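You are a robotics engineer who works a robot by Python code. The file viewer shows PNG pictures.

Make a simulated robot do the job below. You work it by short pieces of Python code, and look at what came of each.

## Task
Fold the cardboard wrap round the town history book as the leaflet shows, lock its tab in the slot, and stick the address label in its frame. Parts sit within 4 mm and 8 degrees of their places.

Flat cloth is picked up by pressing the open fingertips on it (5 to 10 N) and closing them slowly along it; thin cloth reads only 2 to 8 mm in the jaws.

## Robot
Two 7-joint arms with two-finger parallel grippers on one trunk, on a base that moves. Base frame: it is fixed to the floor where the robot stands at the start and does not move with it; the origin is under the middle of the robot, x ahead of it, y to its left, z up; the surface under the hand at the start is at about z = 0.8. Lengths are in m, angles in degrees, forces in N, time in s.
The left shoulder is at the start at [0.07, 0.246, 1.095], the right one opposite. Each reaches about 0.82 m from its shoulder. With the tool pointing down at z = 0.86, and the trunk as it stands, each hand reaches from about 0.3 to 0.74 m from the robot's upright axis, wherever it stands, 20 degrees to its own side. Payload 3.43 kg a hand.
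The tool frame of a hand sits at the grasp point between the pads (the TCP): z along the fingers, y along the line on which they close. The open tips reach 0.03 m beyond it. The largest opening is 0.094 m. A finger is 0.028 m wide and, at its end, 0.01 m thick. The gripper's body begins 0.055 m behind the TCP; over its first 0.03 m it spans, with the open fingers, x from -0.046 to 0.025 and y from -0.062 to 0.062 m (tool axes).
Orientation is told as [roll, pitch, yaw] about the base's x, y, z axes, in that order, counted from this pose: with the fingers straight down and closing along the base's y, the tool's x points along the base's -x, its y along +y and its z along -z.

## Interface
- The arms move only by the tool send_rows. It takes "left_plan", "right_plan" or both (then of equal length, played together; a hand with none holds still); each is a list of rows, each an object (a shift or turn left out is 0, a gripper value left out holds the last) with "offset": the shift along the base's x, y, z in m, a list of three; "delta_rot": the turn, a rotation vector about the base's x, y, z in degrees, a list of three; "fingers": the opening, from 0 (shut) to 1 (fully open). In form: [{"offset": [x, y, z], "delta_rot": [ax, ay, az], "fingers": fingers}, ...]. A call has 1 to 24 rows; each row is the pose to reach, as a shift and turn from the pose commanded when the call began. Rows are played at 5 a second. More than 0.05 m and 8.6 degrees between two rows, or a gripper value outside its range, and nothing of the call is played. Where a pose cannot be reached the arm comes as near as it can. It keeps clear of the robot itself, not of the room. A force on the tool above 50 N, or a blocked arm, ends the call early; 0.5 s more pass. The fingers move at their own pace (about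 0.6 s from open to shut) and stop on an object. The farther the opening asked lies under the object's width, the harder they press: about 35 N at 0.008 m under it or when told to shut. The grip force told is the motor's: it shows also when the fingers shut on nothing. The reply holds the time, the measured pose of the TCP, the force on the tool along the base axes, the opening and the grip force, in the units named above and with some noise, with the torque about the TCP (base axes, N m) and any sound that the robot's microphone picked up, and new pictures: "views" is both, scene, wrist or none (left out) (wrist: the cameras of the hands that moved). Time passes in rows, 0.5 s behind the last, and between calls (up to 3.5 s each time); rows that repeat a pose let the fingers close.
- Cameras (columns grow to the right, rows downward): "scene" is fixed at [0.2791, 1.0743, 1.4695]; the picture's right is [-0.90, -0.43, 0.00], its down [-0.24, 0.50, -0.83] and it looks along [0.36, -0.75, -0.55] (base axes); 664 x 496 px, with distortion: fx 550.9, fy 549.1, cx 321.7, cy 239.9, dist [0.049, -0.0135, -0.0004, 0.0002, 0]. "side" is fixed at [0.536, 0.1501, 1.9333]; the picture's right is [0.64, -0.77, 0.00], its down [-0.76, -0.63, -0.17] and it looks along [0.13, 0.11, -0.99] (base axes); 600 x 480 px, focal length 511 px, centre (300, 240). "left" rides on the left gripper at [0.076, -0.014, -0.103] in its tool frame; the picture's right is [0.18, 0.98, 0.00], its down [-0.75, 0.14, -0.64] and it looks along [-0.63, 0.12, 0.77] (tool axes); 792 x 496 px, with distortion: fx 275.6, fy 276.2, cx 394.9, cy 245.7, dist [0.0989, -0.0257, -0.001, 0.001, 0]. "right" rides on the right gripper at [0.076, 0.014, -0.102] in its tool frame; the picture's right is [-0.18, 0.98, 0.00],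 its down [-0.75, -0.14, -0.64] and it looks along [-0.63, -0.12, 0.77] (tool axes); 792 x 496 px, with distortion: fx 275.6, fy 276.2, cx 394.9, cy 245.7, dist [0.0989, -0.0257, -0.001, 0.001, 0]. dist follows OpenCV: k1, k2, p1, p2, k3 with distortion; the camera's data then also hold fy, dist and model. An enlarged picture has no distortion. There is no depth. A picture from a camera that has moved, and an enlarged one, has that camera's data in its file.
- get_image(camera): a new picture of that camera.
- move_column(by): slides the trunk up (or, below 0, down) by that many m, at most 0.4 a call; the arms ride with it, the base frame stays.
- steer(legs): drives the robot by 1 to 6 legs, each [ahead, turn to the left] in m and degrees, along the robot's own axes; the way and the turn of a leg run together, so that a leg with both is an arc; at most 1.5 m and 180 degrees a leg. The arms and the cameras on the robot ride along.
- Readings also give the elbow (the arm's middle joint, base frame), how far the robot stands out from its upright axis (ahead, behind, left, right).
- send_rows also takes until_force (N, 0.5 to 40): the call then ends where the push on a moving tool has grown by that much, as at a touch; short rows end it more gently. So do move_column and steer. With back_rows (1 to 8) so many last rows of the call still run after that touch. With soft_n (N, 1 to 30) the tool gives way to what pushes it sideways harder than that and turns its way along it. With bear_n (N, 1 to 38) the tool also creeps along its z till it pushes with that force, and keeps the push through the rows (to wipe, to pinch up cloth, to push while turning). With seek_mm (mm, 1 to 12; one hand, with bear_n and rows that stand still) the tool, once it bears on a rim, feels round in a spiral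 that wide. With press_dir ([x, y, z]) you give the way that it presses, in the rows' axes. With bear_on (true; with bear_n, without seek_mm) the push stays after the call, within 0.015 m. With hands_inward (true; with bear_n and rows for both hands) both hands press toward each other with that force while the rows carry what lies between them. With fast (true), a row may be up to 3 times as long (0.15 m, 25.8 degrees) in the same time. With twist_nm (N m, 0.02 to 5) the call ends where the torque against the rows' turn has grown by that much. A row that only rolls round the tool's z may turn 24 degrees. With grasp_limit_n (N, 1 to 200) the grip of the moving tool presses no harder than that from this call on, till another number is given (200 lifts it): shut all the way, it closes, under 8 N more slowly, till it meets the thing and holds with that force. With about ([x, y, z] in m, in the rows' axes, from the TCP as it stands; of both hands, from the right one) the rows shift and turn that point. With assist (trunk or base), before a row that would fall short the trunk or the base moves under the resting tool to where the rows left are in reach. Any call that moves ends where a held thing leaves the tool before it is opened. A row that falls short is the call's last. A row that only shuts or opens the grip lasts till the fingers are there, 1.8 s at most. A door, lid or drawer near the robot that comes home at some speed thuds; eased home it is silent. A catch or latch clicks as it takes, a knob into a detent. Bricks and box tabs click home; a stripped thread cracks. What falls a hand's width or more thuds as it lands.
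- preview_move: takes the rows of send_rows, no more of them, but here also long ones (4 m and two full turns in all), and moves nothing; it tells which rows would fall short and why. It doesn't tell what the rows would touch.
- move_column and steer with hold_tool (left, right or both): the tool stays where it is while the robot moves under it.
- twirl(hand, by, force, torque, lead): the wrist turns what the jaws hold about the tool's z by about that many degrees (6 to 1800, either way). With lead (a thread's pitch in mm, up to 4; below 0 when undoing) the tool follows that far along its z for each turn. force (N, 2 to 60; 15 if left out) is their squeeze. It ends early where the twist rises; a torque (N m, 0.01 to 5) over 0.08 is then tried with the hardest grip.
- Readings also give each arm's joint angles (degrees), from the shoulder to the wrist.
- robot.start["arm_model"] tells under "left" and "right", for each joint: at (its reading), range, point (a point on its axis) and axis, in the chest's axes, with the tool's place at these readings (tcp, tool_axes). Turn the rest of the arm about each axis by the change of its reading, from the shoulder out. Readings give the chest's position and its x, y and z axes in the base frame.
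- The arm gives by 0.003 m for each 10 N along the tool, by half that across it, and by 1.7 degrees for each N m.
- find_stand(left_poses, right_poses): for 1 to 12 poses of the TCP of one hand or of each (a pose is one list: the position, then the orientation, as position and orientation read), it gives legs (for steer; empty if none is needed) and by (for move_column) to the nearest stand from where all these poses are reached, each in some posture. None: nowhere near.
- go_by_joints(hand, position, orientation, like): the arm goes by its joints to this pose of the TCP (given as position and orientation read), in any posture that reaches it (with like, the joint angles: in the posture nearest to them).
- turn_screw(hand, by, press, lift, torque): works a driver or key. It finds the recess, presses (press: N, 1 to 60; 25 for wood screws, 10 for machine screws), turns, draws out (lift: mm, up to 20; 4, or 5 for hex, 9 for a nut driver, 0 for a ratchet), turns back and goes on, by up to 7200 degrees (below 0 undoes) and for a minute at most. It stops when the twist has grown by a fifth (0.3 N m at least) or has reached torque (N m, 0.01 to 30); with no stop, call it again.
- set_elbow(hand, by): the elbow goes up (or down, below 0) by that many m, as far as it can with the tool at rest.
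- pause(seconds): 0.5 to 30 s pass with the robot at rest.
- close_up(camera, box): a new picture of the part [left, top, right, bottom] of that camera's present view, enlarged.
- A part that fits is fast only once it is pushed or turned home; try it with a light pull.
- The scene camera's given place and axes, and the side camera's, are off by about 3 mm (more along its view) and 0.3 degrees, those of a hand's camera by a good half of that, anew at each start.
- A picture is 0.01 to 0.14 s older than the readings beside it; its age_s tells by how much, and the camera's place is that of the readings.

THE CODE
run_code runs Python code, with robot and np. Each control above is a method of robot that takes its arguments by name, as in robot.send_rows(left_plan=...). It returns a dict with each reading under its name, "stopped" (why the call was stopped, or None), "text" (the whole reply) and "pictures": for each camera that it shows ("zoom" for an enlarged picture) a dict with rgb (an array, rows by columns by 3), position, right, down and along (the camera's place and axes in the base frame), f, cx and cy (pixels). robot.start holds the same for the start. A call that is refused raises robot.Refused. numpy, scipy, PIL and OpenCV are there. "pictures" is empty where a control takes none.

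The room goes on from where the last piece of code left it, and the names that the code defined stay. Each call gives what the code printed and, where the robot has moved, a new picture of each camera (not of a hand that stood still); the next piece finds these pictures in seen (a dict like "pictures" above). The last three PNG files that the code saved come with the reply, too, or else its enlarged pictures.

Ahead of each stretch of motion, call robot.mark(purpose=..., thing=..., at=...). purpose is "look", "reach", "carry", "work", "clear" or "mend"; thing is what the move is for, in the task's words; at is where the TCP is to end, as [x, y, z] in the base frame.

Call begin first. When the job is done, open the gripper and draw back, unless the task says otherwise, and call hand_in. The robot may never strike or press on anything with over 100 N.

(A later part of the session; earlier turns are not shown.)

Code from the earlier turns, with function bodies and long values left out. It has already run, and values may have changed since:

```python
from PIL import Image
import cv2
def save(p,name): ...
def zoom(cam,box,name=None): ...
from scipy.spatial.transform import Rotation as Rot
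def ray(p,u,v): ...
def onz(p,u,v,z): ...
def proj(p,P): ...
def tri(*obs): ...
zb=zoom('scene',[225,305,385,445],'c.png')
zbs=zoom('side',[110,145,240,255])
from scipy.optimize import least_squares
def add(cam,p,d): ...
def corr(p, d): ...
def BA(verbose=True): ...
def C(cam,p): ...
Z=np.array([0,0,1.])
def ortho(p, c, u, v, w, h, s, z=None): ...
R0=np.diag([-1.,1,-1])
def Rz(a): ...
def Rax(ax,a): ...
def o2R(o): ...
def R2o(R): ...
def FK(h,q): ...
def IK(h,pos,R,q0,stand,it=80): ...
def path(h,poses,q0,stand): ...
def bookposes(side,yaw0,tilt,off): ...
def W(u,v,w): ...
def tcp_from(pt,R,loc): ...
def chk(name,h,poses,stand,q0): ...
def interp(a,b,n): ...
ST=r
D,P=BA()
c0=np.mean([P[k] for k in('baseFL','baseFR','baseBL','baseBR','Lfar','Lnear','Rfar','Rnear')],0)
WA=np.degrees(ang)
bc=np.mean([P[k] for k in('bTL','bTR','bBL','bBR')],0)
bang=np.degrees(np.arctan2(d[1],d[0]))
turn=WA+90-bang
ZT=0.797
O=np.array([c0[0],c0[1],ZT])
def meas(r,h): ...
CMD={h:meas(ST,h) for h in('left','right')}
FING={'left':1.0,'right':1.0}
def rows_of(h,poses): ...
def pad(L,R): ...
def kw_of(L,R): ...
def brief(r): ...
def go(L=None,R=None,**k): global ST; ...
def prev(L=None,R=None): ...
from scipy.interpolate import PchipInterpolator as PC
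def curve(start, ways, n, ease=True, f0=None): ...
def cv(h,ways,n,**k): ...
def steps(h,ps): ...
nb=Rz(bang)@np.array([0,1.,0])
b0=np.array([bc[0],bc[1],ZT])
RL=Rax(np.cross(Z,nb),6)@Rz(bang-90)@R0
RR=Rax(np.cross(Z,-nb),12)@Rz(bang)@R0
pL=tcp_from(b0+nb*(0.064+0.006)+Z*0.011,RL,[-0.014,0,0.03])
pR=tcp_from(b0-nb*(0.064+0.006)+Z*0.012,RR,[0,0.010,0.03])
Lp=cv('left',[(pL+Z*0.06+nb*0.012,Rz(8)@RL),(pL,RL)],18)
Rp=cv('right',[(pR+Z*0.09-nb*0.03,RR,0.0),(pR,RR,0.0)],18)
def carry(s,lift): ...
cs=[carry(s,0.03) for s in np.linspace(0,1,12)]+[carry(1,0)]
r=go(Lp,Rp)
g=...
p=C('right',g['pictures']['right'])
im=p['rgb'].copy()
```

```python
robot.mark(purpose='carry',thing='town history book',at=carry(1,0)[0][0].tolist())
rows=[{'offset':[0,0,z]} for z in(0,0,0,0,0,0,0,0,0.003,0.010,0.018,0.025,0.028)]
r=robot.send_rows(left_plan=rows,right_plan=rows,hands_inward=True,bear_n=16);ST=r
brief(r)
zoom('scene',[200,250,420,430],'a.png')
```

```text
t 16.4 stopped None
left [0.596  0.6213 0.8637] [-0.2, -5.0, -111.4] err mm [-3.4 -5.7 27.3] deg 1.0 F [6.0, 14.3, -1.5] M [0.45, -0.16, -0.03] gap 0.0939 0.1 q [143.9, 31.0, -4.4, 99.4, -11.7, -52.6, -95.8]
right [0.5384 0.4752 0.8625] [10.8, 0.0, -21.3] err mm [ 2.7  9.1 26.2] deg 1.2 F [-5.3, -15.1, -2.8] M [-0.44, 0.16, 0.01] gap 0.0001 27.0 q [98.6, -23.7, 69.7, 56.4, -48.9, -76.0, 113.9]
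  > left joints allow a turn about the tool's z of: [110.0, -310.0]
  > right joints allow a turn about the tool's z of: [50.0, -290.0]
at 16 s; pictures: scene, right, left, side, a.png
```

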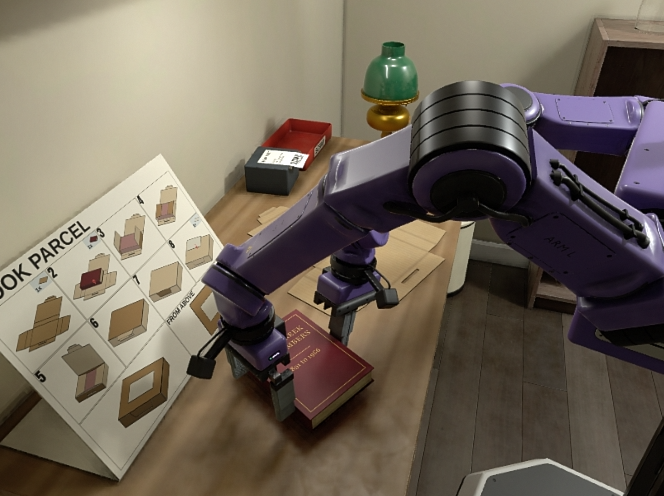

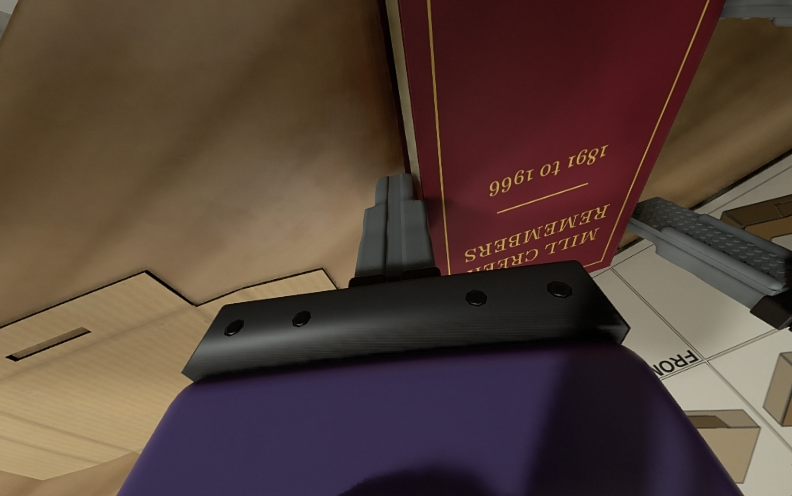

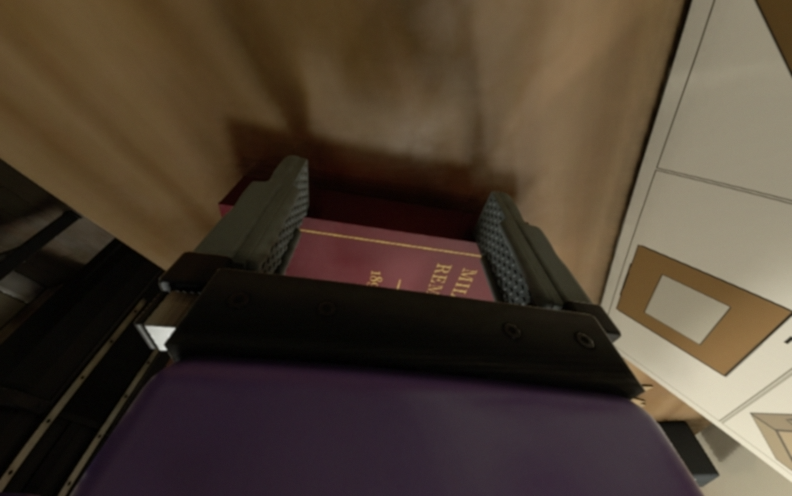

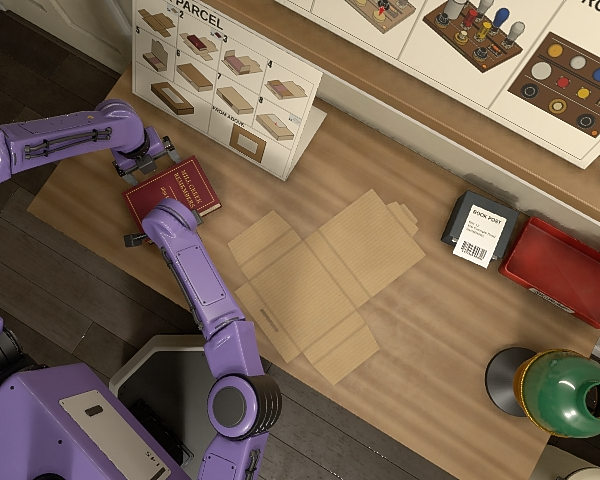

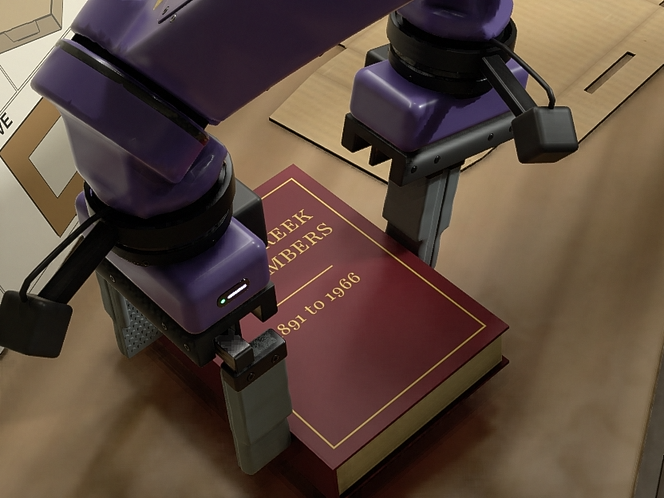

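```python
Rb0=Rz(bang)
gl=np.array([Rb0.T@(P[k]-bc) for k in('gTL','gTR','gBR','gBL')]);print(gl)
ga,gb=np.abs(gl[:,0]).mean(),np.abs(gl[:,1]).mean();goff=gl.mean(0);goff[2]=0
GL=np.array([[ga,gb,0],[ga,-gb,0],[-ga,-gb,0],[-ga,gb,0]])
from scipy.ndimage import map_coordinates
def gold_obs(p,c,Rb,search=14):
    im=p['rgb'].astype(float);G=cv2.GaussianBlur(im[...,1]-0.5*im[...,2],(0,0),0.8);out=[]
    for i in range(4):
        a,b=GL[i],GL[(i+1)%4]
        for s in np.linspace(.05,.95,25):
            m=a+(b-a)*s;q=proj(p,[c+Rb@m,c+Rb@(m+(b-a)*.01)]);t=q[1]-q[0];t/=np.linalg.norm(t);n=np.array([-t[1],t[0]])
            if not(search<q[0,0]<im.shape[1]-search and search<q[0,1]<im.shape[0]-search):continue
            ts=np.arange(-search,search+.1,.25);xy=q[0]+ts[:,None]*n;v=map_coordinates(G,[xy[:,1],xy[:,0]],order=1);k=v.argmax()
            if k<16 or k>len(ts)-17 or v[k]-max(v[k-16],v[k+16])<15: continue
            col=im[int(round(xy[k-16,1])),int(round(xy[k-16,0]))];col2=im[int(round(xy[k+16,1])),int(round(xy[k+16,0]))]
            if col[0]<1.4*col[1] or col2[0]<1.4*col2[1]: continue
            out.append((m,xy[k],n))
    return out
def fit_book(pics,c,Rb,flat=False):
    for it in range(3):
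        ob=[(p,gold_obs(p,c,Rb)) for p in pics]
        def res(x):
            R2=Rot.from_rotvec(x[3:]).as_matrix()@Rb;r=[]
            for p,o in ob:
                if o:
                    m=np.array([a[0] for a in o]);q=proj(p,c+x[:3]+m@R2.T);r+=list(((q-np.array([a[1] for a in o]))*np.array([a[2] for a in o])).sum(1))
            return np.r_[r,x[3:5]*(1e4 if flat else 10),x[2]*(1e5 if flat else 10)]
        s=least_squares(res,np.zeros(6),x_scale=.001,loss='soft_l1');c=c+s.x[:3];Rb=Rot.from_rotvec(s.x[3:]).as_matrix()@Rb
    print('n',[len(o) for p,o in ob],'rms',np.sqrt(np.mean(s.fun**2)).round(2),c,Rot.from_matrix(Rb).as_euler('xyz',degrees=True))
    return c,Rb
pics=[C('side',zoom('side',[110,140,240,255])),C('scene',zoom('scene',[225,290,385,440]))]
g0=fit_book([C('side',zbs),C('scene',zb)],bc,Rb0)
g1=fit_book(pics,bc+Z*0.025,Rb0)
```

```text
[[ 0.081   0.0552  0.0001]
 [ 0.0807 -0.0548  0.0002]
 [-0.081  -0.0543  0.0003]
 [-0.0809  0.0551  0.0003]]
n [100, 100] rms 0.38 [0.5674 0.5465 0.8291] [  0.043    0.0996 -21.7085]
n [74, 59] rms 0.37 [0.569  0.5493 0.8489] [ -4.8857   0.2232 -21.5956]
at 16 s; pictures: 049_zoom.png, 050_zoom.png
```

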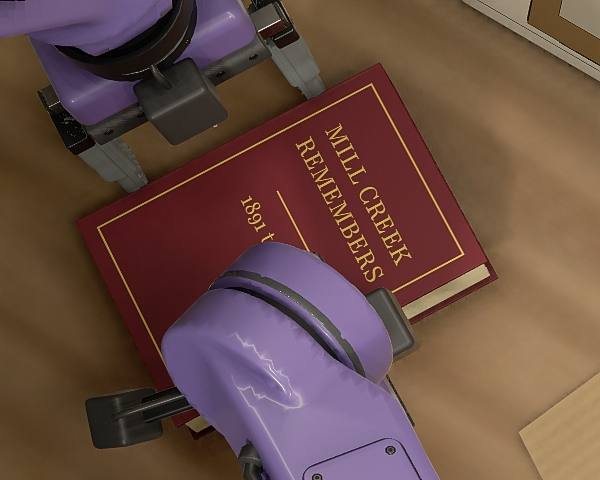

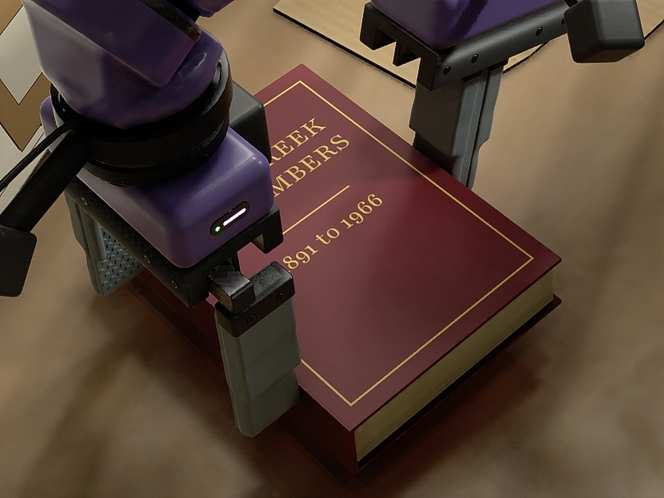

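```python
g1b=fit_book([C('side',zoom('side',[110,140,240,255])),C('scene',zoom('scene',[225,290,385,440]))],*g1)
cb,Rb1=g1b
Rgoal=Rz(WA+90);cgoal=np.array([O[0],O[1],0.8321])
def carry_rows(cb,Rb1,cend,Rend,n,bump):
    w=np.sin(np.linspace(0.25,np.pi-0.2,n))**0.6;s=np.cumsum(w)/w.sum();rv=np.degrees(Rot.from_matrix(Rend@Rb1.T).as_rotvec())
    return [{'offset':((cend-cb)*t+Z*bump*np.sin(np.pi*t)**0.6*(t<0.999)).tolist() if t<0.999 else (cend-cb).tolist(),'delta_rot':(rv*t).tolist()} for t in s]
rows=carry_rows(cb,Rb1,cgoal+Z*0.010,Rgoal,22,0.010)
rows=[{'offset':[0,0,0]}]+rows
about=(cb-np.array(ST['right_position'])).tolist();print(about,rows[-1])
robot.mark(purpose='carry',thing='town history book',at=carry(1,0)[0][0].tolist())
r=robot.send_rows(left_plan=rows,right_plan=rows,hands_inward=True,bear_n=22,about=about);ST=r
brief(r)
pics=[C('side',zoom('side',[230,220,380,370],'a.png')),C('scene',zoom('scene',[280,190,450,320],'b.png'))]
```

```text
n [74, 59] rms 0.37 [0.569  0.5493 0.8489] [ -4.8961   0.2315 -21.5984]
[0.030583314616422386, 0.07406976161237772, -0.013599379107938625] {'offset': [0.020941055759308824, -0.35612813413547306, -0.00680062089206146], 'delta_rot': [5.0442705696656, 2.331290667022693, 98.14106903342145]}
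t 22.0 stopped stopped in row 18 (right hand): the arm was blocked; the commanded pose is now the measured one
left [0.5558 0.3293 0.873 ] [-1.0, -2.6, -44.1] err mm [ -43.6 -297.7   36.6] deg 67.5 F [-0.7, 0.9, 0.6] M [-0.08, -0.02, -0.02] gap 0.0939 0.0 q [146.7, -16.1, 13.6, 106.9, 23.2, -41.1, -18.2]
right [0.6216 0.279  0.8654] [15.6, 0.4, 45.2] err mm [  85.9 -187.1   29.1] deg 66.9 F [0.3, -0.1, -0.1] M [0.02, 0.03, -0.03] gap 0.0001 27.5 q [91.1, 2.5, 78.6, 57.2, -37.6, -96.9, 30.8]
  > left joints allow a turn about the tool's z of: [220.0, 0.0]
  > right joints allow a turn about the tool's z of: [70.0, -220.0]
  > the left upper arm leant on something, up to 87 N
  > hardest press of base, trunk or arm so far: 84 N
  > stops so far: 1
  > stopped in row 18 (right hand): the arm was blocked; the commanded pose is now the measured one
at 22 s; hardest press of base, trunk or arm so far: 84 N; pictures: scene, right, left, side, a.png, b.png
```

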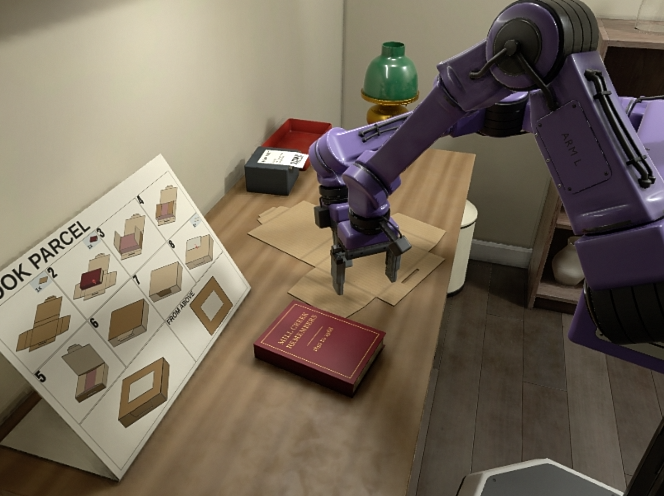

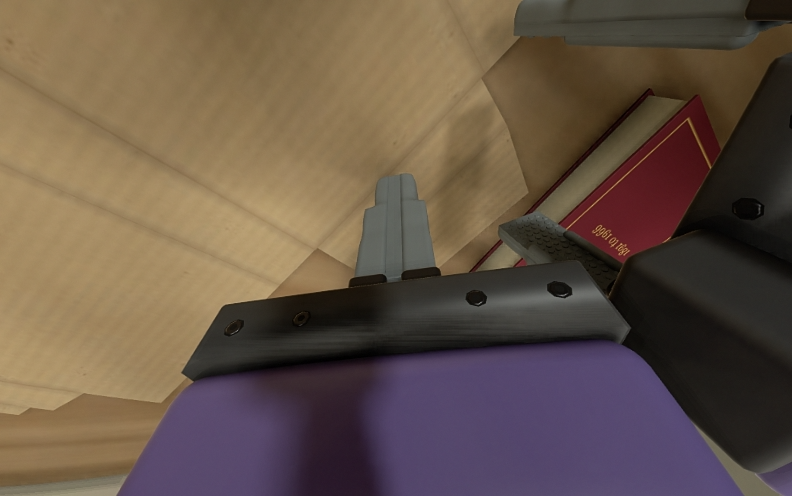

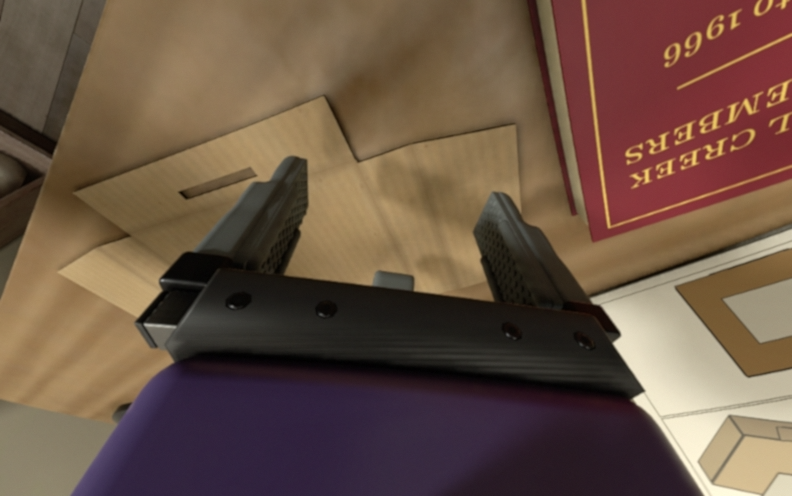

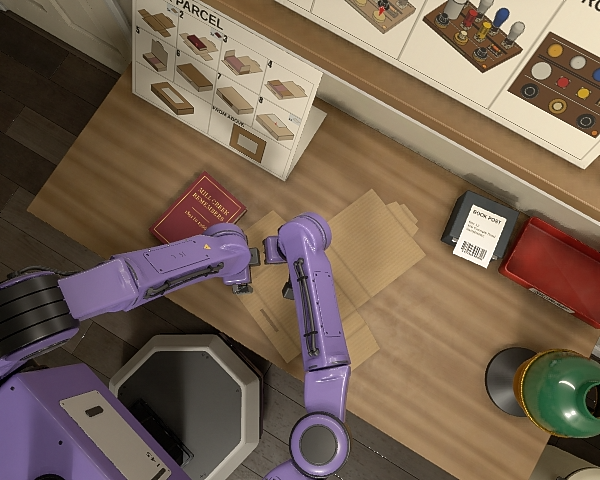

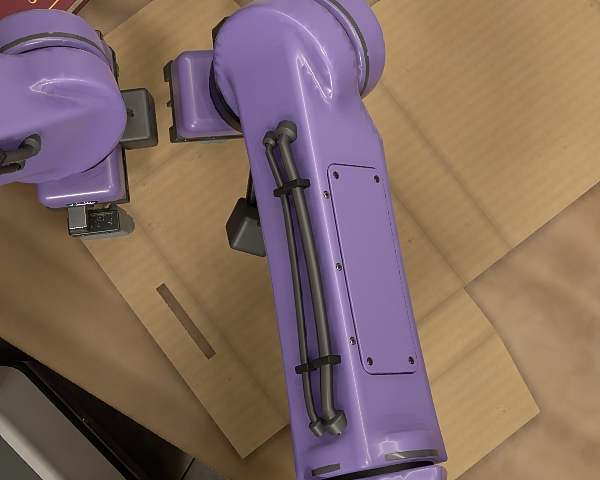

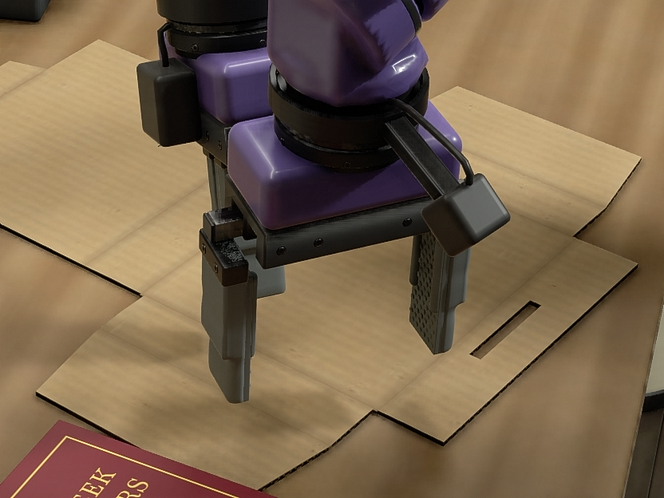

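```python
print(r['text'])
zoom('scene',[440,0,664,330],'a.png')
zs_=C('side',zoom('side',[135,160,265,265],'b.png'));zc_=C('scene',zoom('scene',[240,285,400,405],'c.png'))
a=onz(zc_,*proj(zc_,onz(C('scene',seen['scene']),297,303,0.829))[0],0.829)
cs=[onz(C('scene',seen['scene']),u,v,0.829) for u,v in((295,301),(384,333),(352,381),(254,341))];print(cs)
cb=np.mean(cs,0);d=cs[0]+cs[3]-cs[1]-cs[2];g2=fit_book([zs_,zc_],cb,Rz(np.degrees(np.arctan2(d[1],d[0]))))
```

```text
t: 22.0
left_position: [0.5558, 0.3293, 0.873]
left_orientation: [-1.0, -2.6, -44.1]
left_ft_force: [-0.7, 0.9, 0.6]
left_moment: [-0.08, -0.02, -0.02]
left_finger_gap: 0.0939
left_gripper_force: 0.0
left_joint angles: [146.7, -16.1, 13.6, 106.9, 23.2, -41.1, -18.2]
left_elbow: [0.3366, 0.4096, 1.3121]
right_position: [0.6216, 0.279, 0.8654]
right_orientation: [15.6, 0.4, 45.2]
right_ft_force: [0.3, -0.1, -0.1]
right_moment: [0.02, 0.03, -0.03]
right_finger_gap: 0.0001
right_gripper_force: 27.5
right_joint angles: [91.1, 2.5, 78.6, 57.2, -37.6, -96.9, 30.8]
right_elbow: [0.4219, 0.0169, 1.0967]
left joints allow a turn about the tool's z of: [220.0, 0.0]
right joints allow a turn about the tool's z of: [70.0, -220.0]
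the left upper arm leant on something, up to 87 N
trunk travel left (down, up): [-0.677, 0.163]
robot x, y, heading: [0.0748, 0.2734, -5.0]
stands out: [0.635, 0.272, 0.313, 0.309]
chest position: [0.08, 0.2744, 1.0973]
chest axes: [[0.9961, -0.0879, -0.0002], [0.0879, 0.9961, 0.0004], [0.0002, -0.0004, 1.0]]
hardest press of base, trunk or arm so far: 84 N
stops so far: 1
stopped in row 18 (right hand): the arm was blocked; the commanded pose is now the measured one
[array([0.6552, 0.4135, 0.829 ]), array([0.4825, 0.4212, 0.829 ]), array([0.4893, 0.5406, 0.829 ]), array([0.6676, 0.5324, 0.829 ])]
n [66, 100] rms 0.36 [0.5726 0.4783 0.829 ] [ 0.1348  0.1036 -2.4386]
at 22 s; hardest press of base, trunk or arm so far: 84 N; pictures: a.png, b.png, c.png
```

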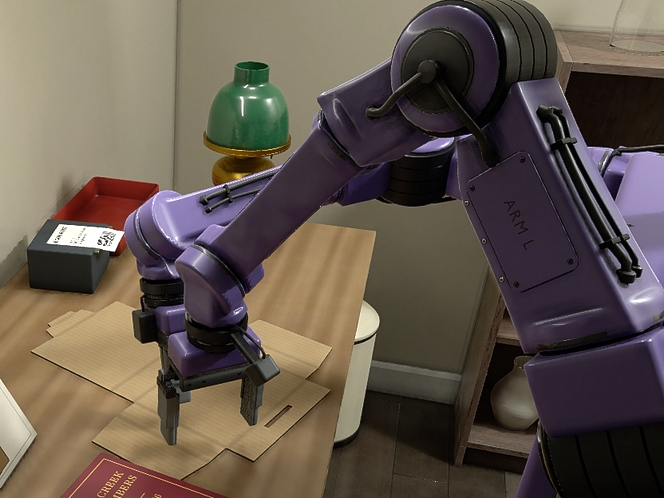

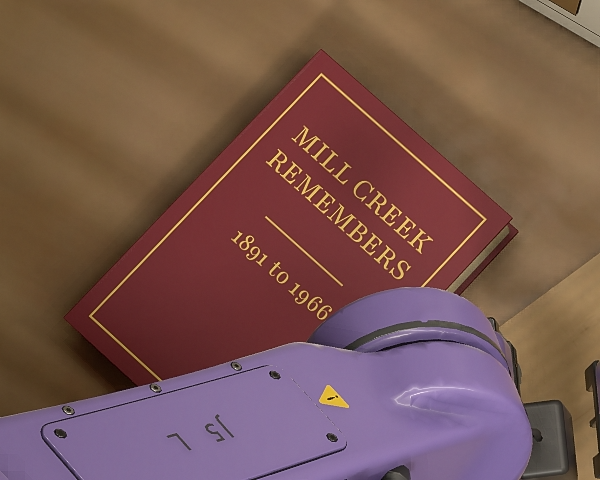

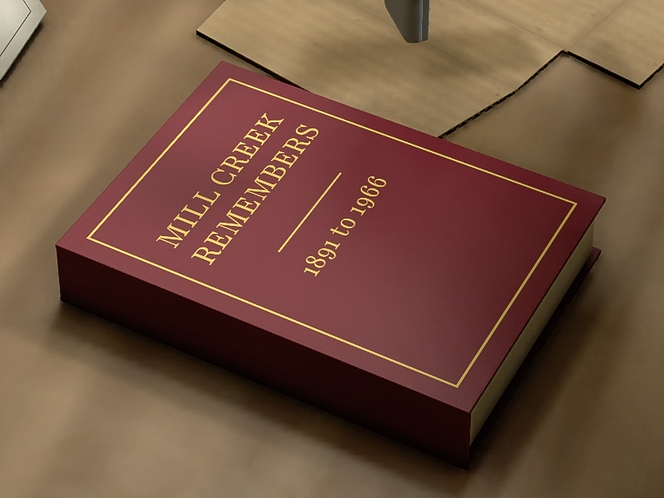

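```python
CMD={h:meas(ST,h) for h in('left','right')}
cb,Rb2=g2;bang2=Rot.from_matrix(Rb2).as_euler('xyz',degrees=True)[2];turn2=WA+90-bang2
b0=np.array([cb[0],cb[1],ZT]);nb=Rz(bang2)@np.array([0,1.,0])
GAP=0.044;FO=GAP/0.094
RL=Rax(np.cross(Z,nb),27)@Rz(bang2)@R0;RR=Rax(np.cross(Z,-nb),23)@Rz(bang2)@R0
def hold(dl,dr,h=0.019):
    return tcp_from(b0+nb*(0.064+dl)+Z*h,RL,[0,GAP/2,0.03]),tcp_from(b0-nb*(0.064+dr)+Z*h,RR,[0,-GAP/2,0.03])
pL,pR=hold(0.005,0.005);print(pL,pR,turn2)
Lp=cv('left',[(np.array([0.565,0.42,0.895]),Rax(np.cross(Z,nb),10)@Rz(-28)@R0,0.8),(pL+Z*0.04+nb*0.006,RL,FO),(pL,RL,FO)],16)
Rp=cv('right',[(np.array([0.615,0.29,0.885]),Rax(np.cross(Z,-nb),18)@Rz(28)@R0,0.2),(pR+Z*0.035-nb*0.012,RR,FO),(pR,RR,FO)],16)
print(steps('left',Lp),steps('right',Rp));prev(Lp,Rp)
hl,hr=hold(-0.003,-0.005)
def carry2(s,lift):
    c=b0+(O+Z*0.003-b0)*s+Z*lift;Rr=Rz(turn2*s)
    return (c+Rr@(hl-b0),Rr@RL),(c+Rr@(hr-b0),Rr@RR)
cs=[carry2(s,0.012) for s in np.linspace(0,1,14)]+[carry2(1,0)]
prev([Lp[4],Lp[8],Lp[12],Lp[-1]]+[c[0] for c in cs],[Rp[4],Rp[8],Rp[12],Rp[-1]]+[c[1] for c in cs])
stand=(0.080,0.2744,-5.0,1.097)
for h,ps,k in(('left',Lp,0),('right',Rp,1)):
    o=path(h,[a[:2] for a in ps]+[c[k] for c in cs],ST[h+'_joint angles'],stand)
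    for i in(15,20,24,27,30): print(h,np.round(o[i][0]),round(o[i][1],4),np.round(o[i][2][3],2))
```

```text
[0.5753 0.5412 0.8527] [0.57   0.4179 0.8522] 79.05765428556695
(np.float64(0.021), np.float64(3.8)) (np.float64(0.0205), np.float64(3.9))
every row is in reach
every row is in reach
left [141.  21. -11. 105.  38. -51. -25.] 0.0002 [0.37 0.61 1.29]
left [148.  13.  -1. 121.  49. -26. -15.] 0.0 [0.35 0.57 1.32]
left [146.   7.  19. 127.  63.   3.  -6.] 0.0 [0.36 0.52 1.32]
left [144.  -5.  32. 120.  79.  20.   2.] 0.0001 [0.36 0.46 1.31]
left [139. -14.  38. 110.  88.  32.   4.] 0.0 [0.36 0.41 1.29]
right [ 95.  -6.  71.  69. -52. -62.  82.] 0.0002 [0.42 0.06 1.11]
right [ 91.   2.  79.  65. -42. -80.  52.] 0.0 [0.42 0.01 1.09]
right [  88.    5.   83.   55.  -33. -101.   27.] 0.0 [0.42 0.   1.08]
right [  87.    4.   84.   47.  -29. -116.   11.] 0.0 [0.42 0.   1.08]
right [  85.    4.   85.   42.  -30. -122.   -1.] 0.0002 [0.42 0.01 1.07]
at 22 s; hardest press of base, trunk or arm so far: 84 N; pictures: scene, side
```

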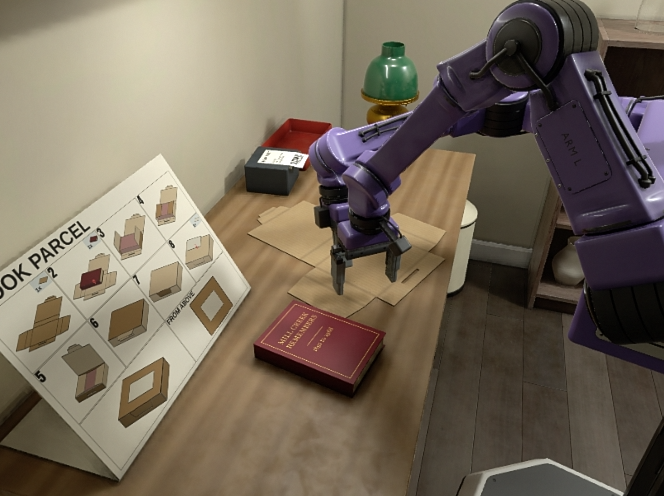

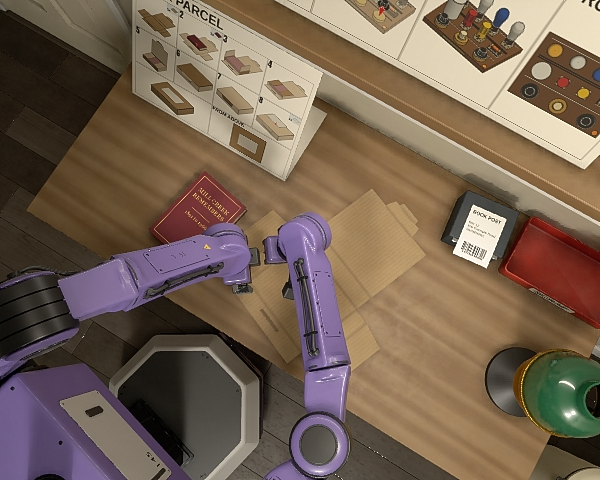

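```python
robot.mark(purpose='mend',thing='town history book',at=pL.tolist())
r=go(Lp,Rp)
zoom('scene',[220,240,420,410],'a.png')
```

```text
t 25.9 stopped None
left [0.5741 0.5443 0.854 ] [-26.9, -0.2, -3.2] err mm [-1.2  3.1  1.3] deg 0.8 F [0.9, 0.6, -1.2] M [-0.01, -0.01, -0.04] gap 0.0441 0.1 q [141.8, 26.8, -8.3, 104.7, 27.9, -49.6, -19.6]
right [0.5686 0.4203 0.8536] [22.9, 0.6, -3.1] err mm [-1.4  2.4  1.4] deg 0.9 F [-1.0, -1.0, -0.6] M [-0.03, 0.01, -0.01] gap 0.0438 0.7 q [95.4, -6.6, 71.0, 68.7, -51.0, -61.6, 82.9]
  > left joints allow a turn about the tool's z of: [210.0, -210.0]
  > right joints allow a turn about the tool's z of: [110.0, -260.0]
  > hardest press of base, trunk or arm so far: 84 N
  > stops so far: 1
at 26 s; hardest press of base, trunk or arm so far: 84 N; pictures: scene, right, left, side, a.png
```

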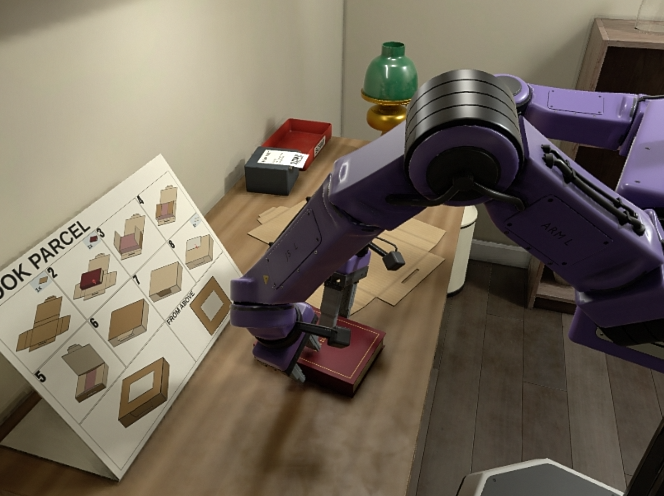

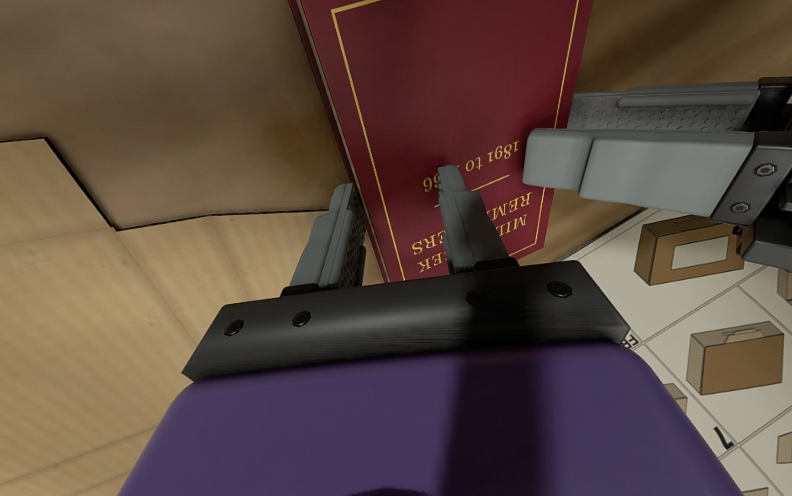

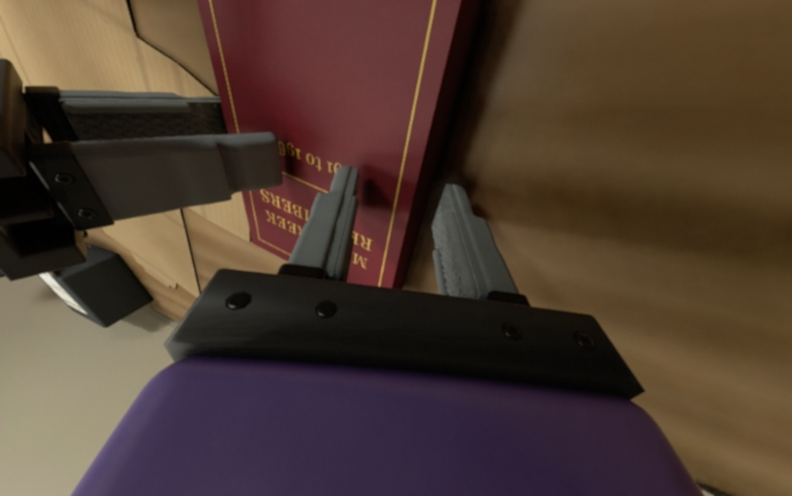

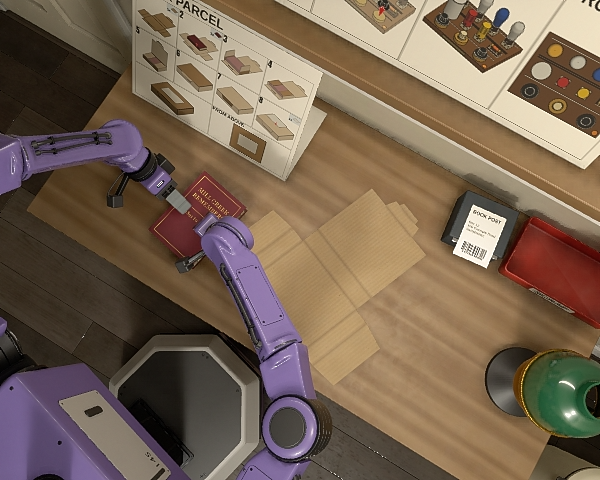

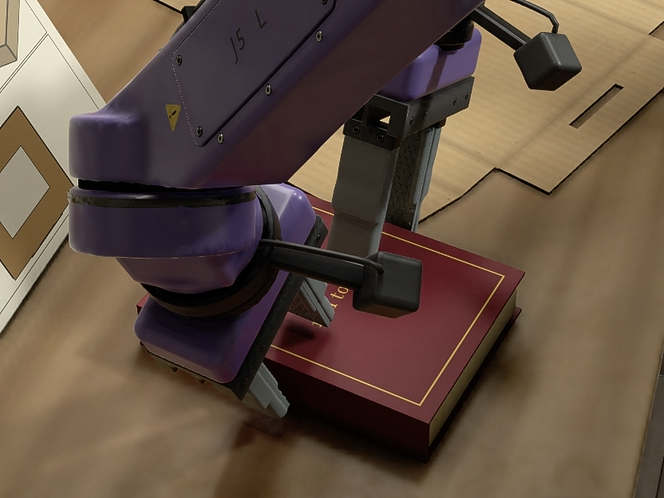

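```python
CMD={h:meas(ST,h) for h in('left','right')}
hl,hr=hold(-0.003,-0.005)
robot.mark(purpose='reach',thing='town history book',at=hl.tolist())
Lp=cv('left',[(hl,RL)],4);Rp=cv('right',[(hr,RR)],4)
r=go(Lp+Lp[-1:]*2,Rp+Rp[-1:]*2)
```

```text
t 27.4 stopped None
left [0.5754 0.5371 0.8521] [-26.4, -0.3, -2.3] err mm [ 0.5  3.9 -0.6] deg 0.7 F [-0.5, 7.9, 2.0] M [0.33, -0.06, 0.0] gap 0.0451 3.5 q [141.5, 25.7, -7.5, 105.2, 28.1, -48.0, -18.8]
right [0.5702 0.4246 0.853 ] [22.4, -0.3, -2.5] err mm [-0.2 -3.2  0.8] deg 0.7 F [-3.0, -7.6, 2.2] M [-0.27, 0.14, -0.01] gap 0.0446 3.2 q [95.3, -7.7, 70.8, 67.4, -51.1, -61.8, 82.2]
  > left joints allow a turn about the tool's z of: [210.0, -210.0]
  > right joints allow a turn about the tool's z of: [110.0, -260.0]
  > hardest press of base, trunk or arm so far: 84 N
  > stops so far: 1
at 27 s; hardest press of base, trunk or arm so far: 84 N; pictures: scene, right, left, side
```

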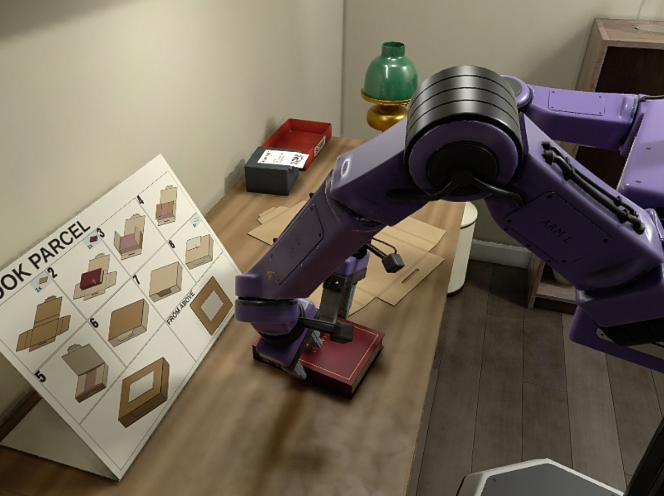

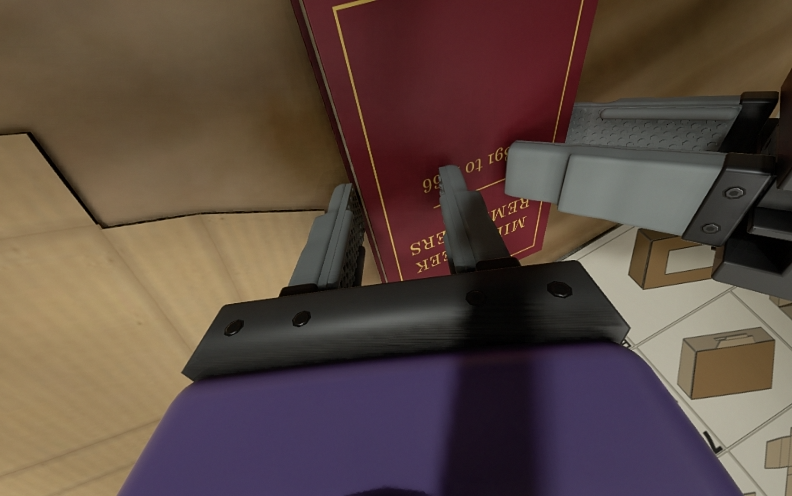

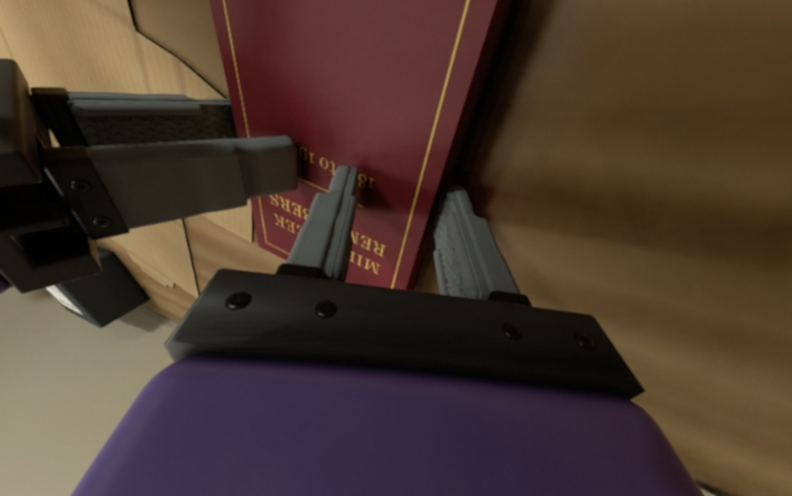

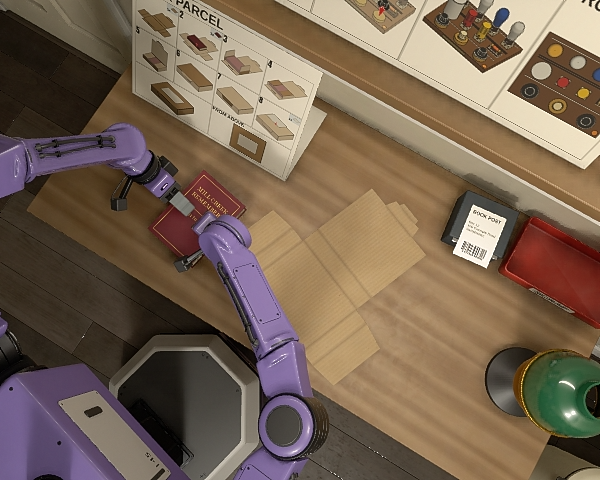

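```python
hl,hr=hold(-0.0065,-0.0085)
robot.mark(purpose='carry',thing='town history book',at=carry2(1,0)[0][0].tolist())
Lp=cv('left',[(hl,RL)],2)+[(hl+Z*z,RL) for z in(0,0.002,0.006,0.011,0.015,0.015,0.015)]
Rp=cv('right',[(hr,RR)],2)+[(hr+Z*z,RR) for z in(0,0.002,0.006,0.011,0.015,0.015,0.015)]
r=go(Lp,Rp)
g3=fit_book([C('side',zoom('side',[135,160,265,265])),C('scene',zoom('scene',[240,275,400,395],'a.png'))],cb+Z*0.013,Rb2)
```

```text
t 29.3 stopped None
left [0.5752 0.5369 0.8669] [-25.8, -0.3, -2.1] err mm [ 0.4  7.2 -0.8] deg 1.3 F [2.6, 16.6, -2.3] M [0.6, -0.09, 0.15] gap 0.0461 7.5 q [144.4, 24.4, -8.3, 106.2, 28.2, -49.4, -16.7]
right [0.5719 0.4271 0.864 ] [21.8, -0.5, -2.3] err mm [ 1.3 -4.2 -3.2] deg 1.3 F [-3.7, -16.2, -3.2] M [-0.58, 0.09, 0.14] gap 0.0458 8.6 q [96.6, -8.2, 71.9, 66.9, -50.0, -64.4, 83.1]
  > left joints allow a turn about the tool's z of: [210.0, -210.0]
  > right joints allow a turn about the tool's z of: [110.0, -260.0]
  > hardest press of base, trunk or arm so far: 84 N
  > stops so far: 1
n [69, 45] rms 0.36 [0.5749 0.4818 0.8409] [ 1.4321  0.4171 -2.0113]
at 29 s; hardest press of base, trunk or arm so far: 84 N; pictures: scene, right, left, side, a.png
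```

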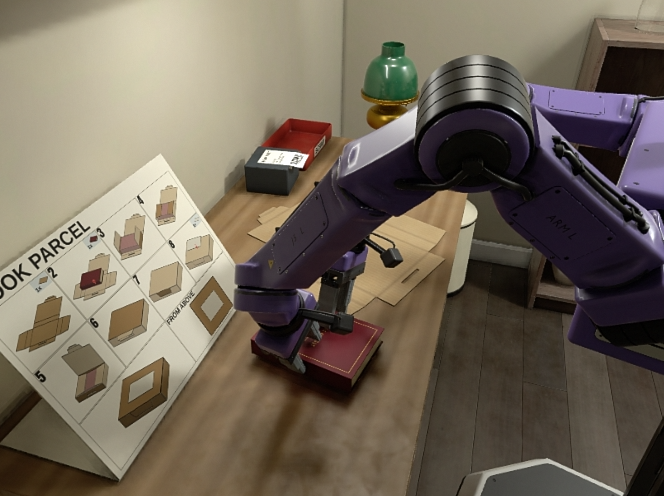

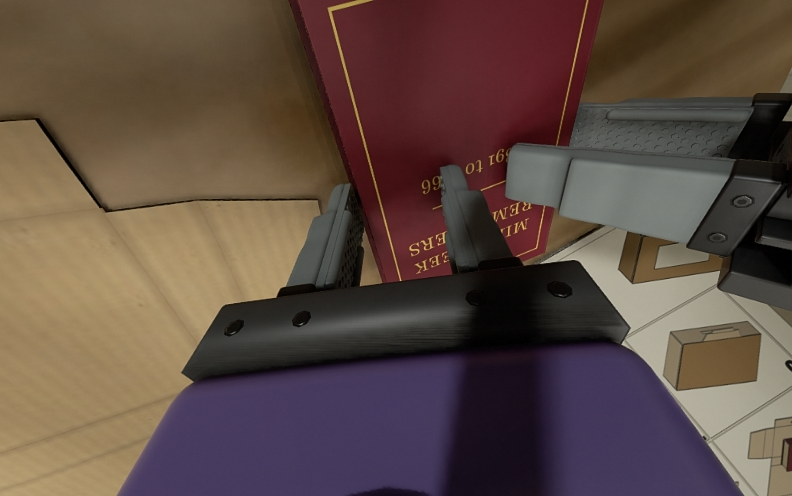

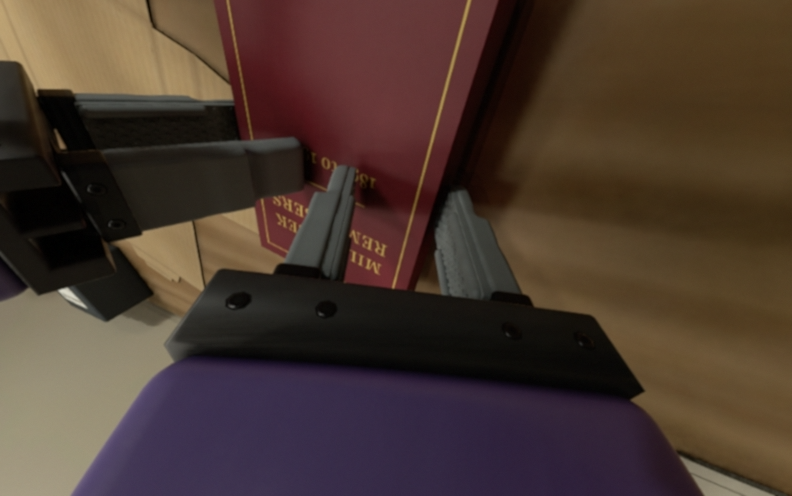

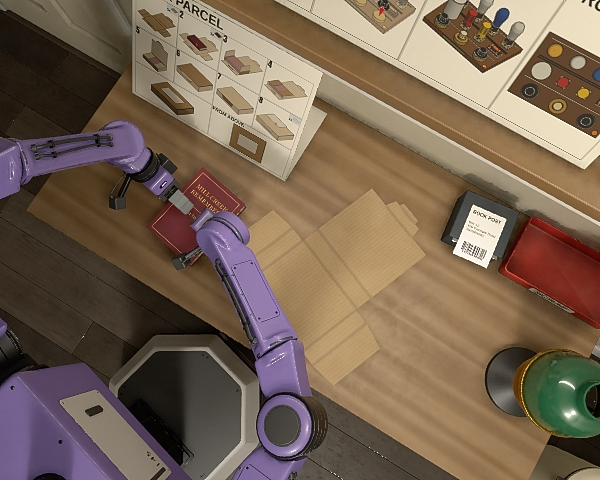

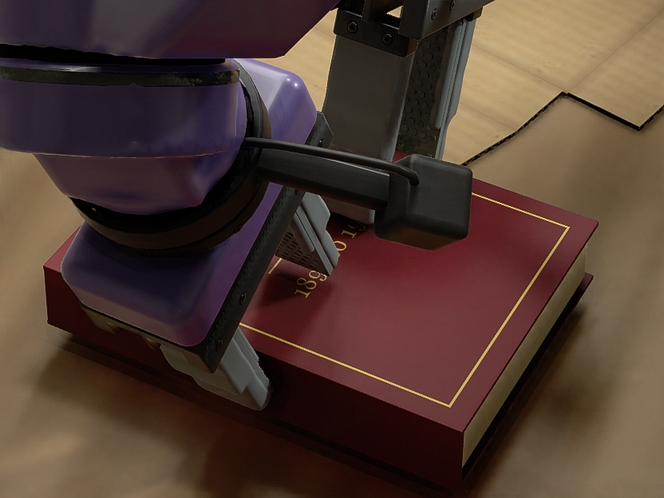

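```python
def rigid(c_from,R_from,c_to,R_to,ss,bump=lambda s:0,base=None):
    base=base or dict(CMD)
    rv=Rot.from_matrix(R_to@R_from.T).as_rotvec();out={'left':[],'right':[]}
    for s in ss:
        Rr=Rot.from_rotvec(rv*s).as_matrix();c=c_from+(c_to-c_from)*s+Z*bump(s)
        for h in out: out[h].append((c+Rr@(base[h][0]-c_from),Rr@base[h][1]))
    return out['left'],out['right']
w=np.minimum(1,np.minimum(np.arange(1,37),np.arange(36,0,-1))/4);ss=np.cumsum(w)/w.sum()
Lc,Rc=rigid(g3[0],g3[1],cgoal+Z*0.010,Rgoal,ss,bump=lambda s:0.008*min(1,s*10,(1-s)*6))
print(steps('left',Lc),steps('right',Rc))
prev(Lc[1::2],Rc[1::2])
robot.mark(purpose='carry',thing='town history book',at=Lc[-1][0].tolist())
r=go(Lc[:20],Rc[:20])
ok=(not r['stopped']) and np.linalg.norm(r['left_ft_force'][:2])>11 and 'leant' not in r['text'] and r['left_joint angles'][1]>-10
print('ok',ok)
```

```text
(np.float64(0.0108), np.float64(2.4)) (np.float64(0.0094), np.float64(2.4))
every row is in reach
t 33.8 stopped None
left [0.5473 0.3593 0.8712] [-26.4, -0.6, 41.8] err mm [-2.2  4.9 -4.5] deg 1.3 F [-8.7, 11.5, -2.8] M [0.45, 0.26, -0.01] gap 0.0463 7.3 q [148.9, 6.2, 14.2, 126.6, 49.3, -3.7, 6.5]
right [0.6207 0.2766 0.8738] [21.0, -0.7, 41.6] err mm [ 5.8 -4.2 -2.7] deg 1.3 F [8.8, -11.0, -2.0] M [-0.39, -0.21, 0.08] gap 0.0456 6.6 q [90.4, 5.6, 81.0, 58.8, -34.7, -96.1, 31.9]
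  > left joints allow a turn about the tool's z of: [310.0, -220.0]
  > right joints allow a turn about the tool's z of: [170.0, -220.0]
  > hardest press of base, trunk or arm so far: 84 N
  > stops so far: 1
ok True
at 34 s; hardest press of base, trunk or arm so far: 84 N; pictures: scene, right, left, side
```

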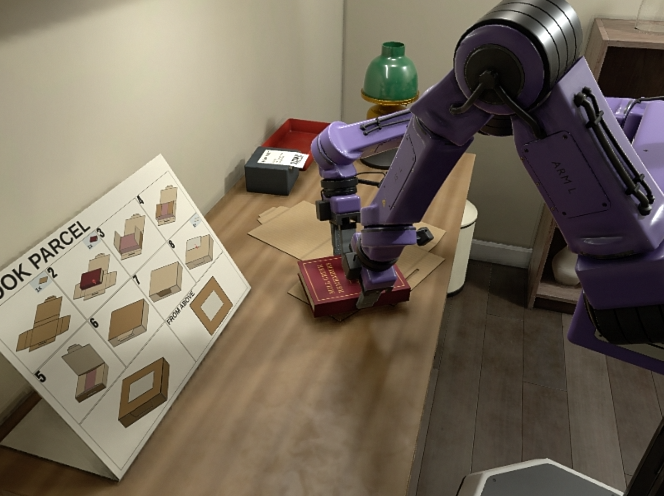

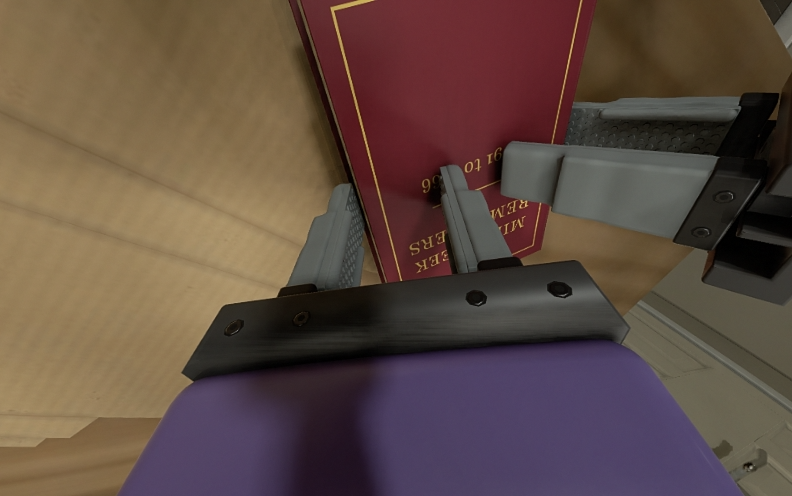

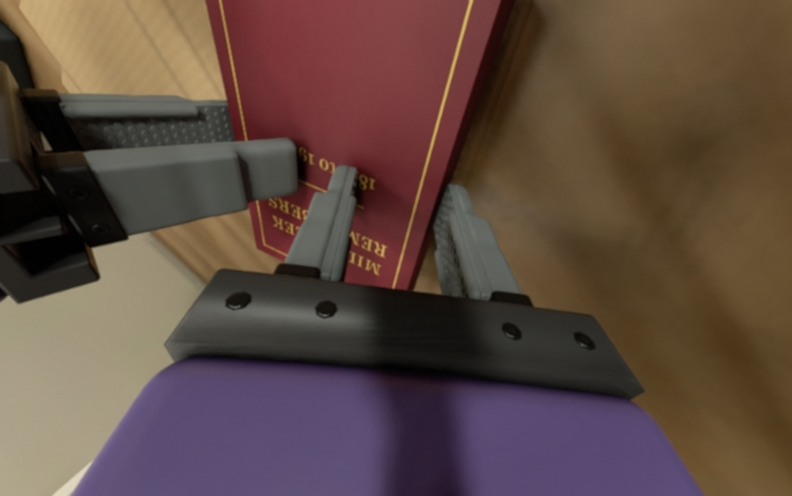

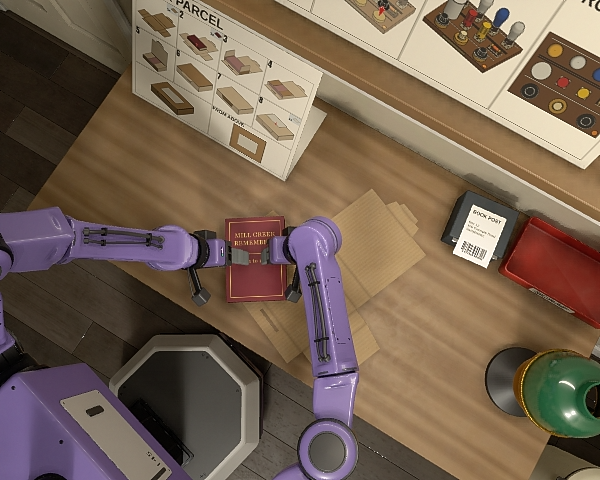

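```python
zoom('side',[0,180,260,480],'a.png');zoom('scene',[500,20,664,300],'b.png')
sp=C('side',seen['side'])
for z in(1.2,1.25,1.3,1.35):
    print(z,[np.round(Rz(5)@(onz(sp,u,v,z)-np.array([0.08,0.2744,0])),3) for u,v in((75,366),(170,470),(0,385))])
o=path('left',Lc[20:],ST['left_joint angles'],stand)
for i in(3,7,11,15): print(np.round(o[i][0]),np.round(o[i][2][3],3))
```

```text
1.2 [array([0.205, 0.105, 1.2  ]), array([ 0.204, -0.089,  1.2  ]), array([0.115, 0.16 , 1.2  ])]
1.25 [array([0.223, 0.092, 1.25 ]), array([ 0.222, -0.089,  1.25 ]), array([0.139, 0.144, 1.25 ])]
1.3 [array([0.241, 0.079, 1.3  ]), array([ 0.24 , -0.089,  1.3  ]), array([0.163, 0.127, 1.3  ])]
1.35 [array([0.258, 0.066, 1.35 ]), array([ 0.258, -0.088,  1.35 ]), array([0.187, 0.11 , 1.35 ])]
[148.  -0.  22. 125.  56.   5.  13.] [0.345 0.487 1.329]
[151. -14.  26. 121.  71.   4.  20.] [0.32  0.418 1.328]
[150. -20.  31. 115. 102.  13.   0.] [0.316 0.387 1.315]
[146. -21.  35. 109. 103.  22.   1.] [0.326 0.379 1.303]
at 34 s; hardest press of base, trunk or arm so far: 84 N; pictures: a.png, b.png
```

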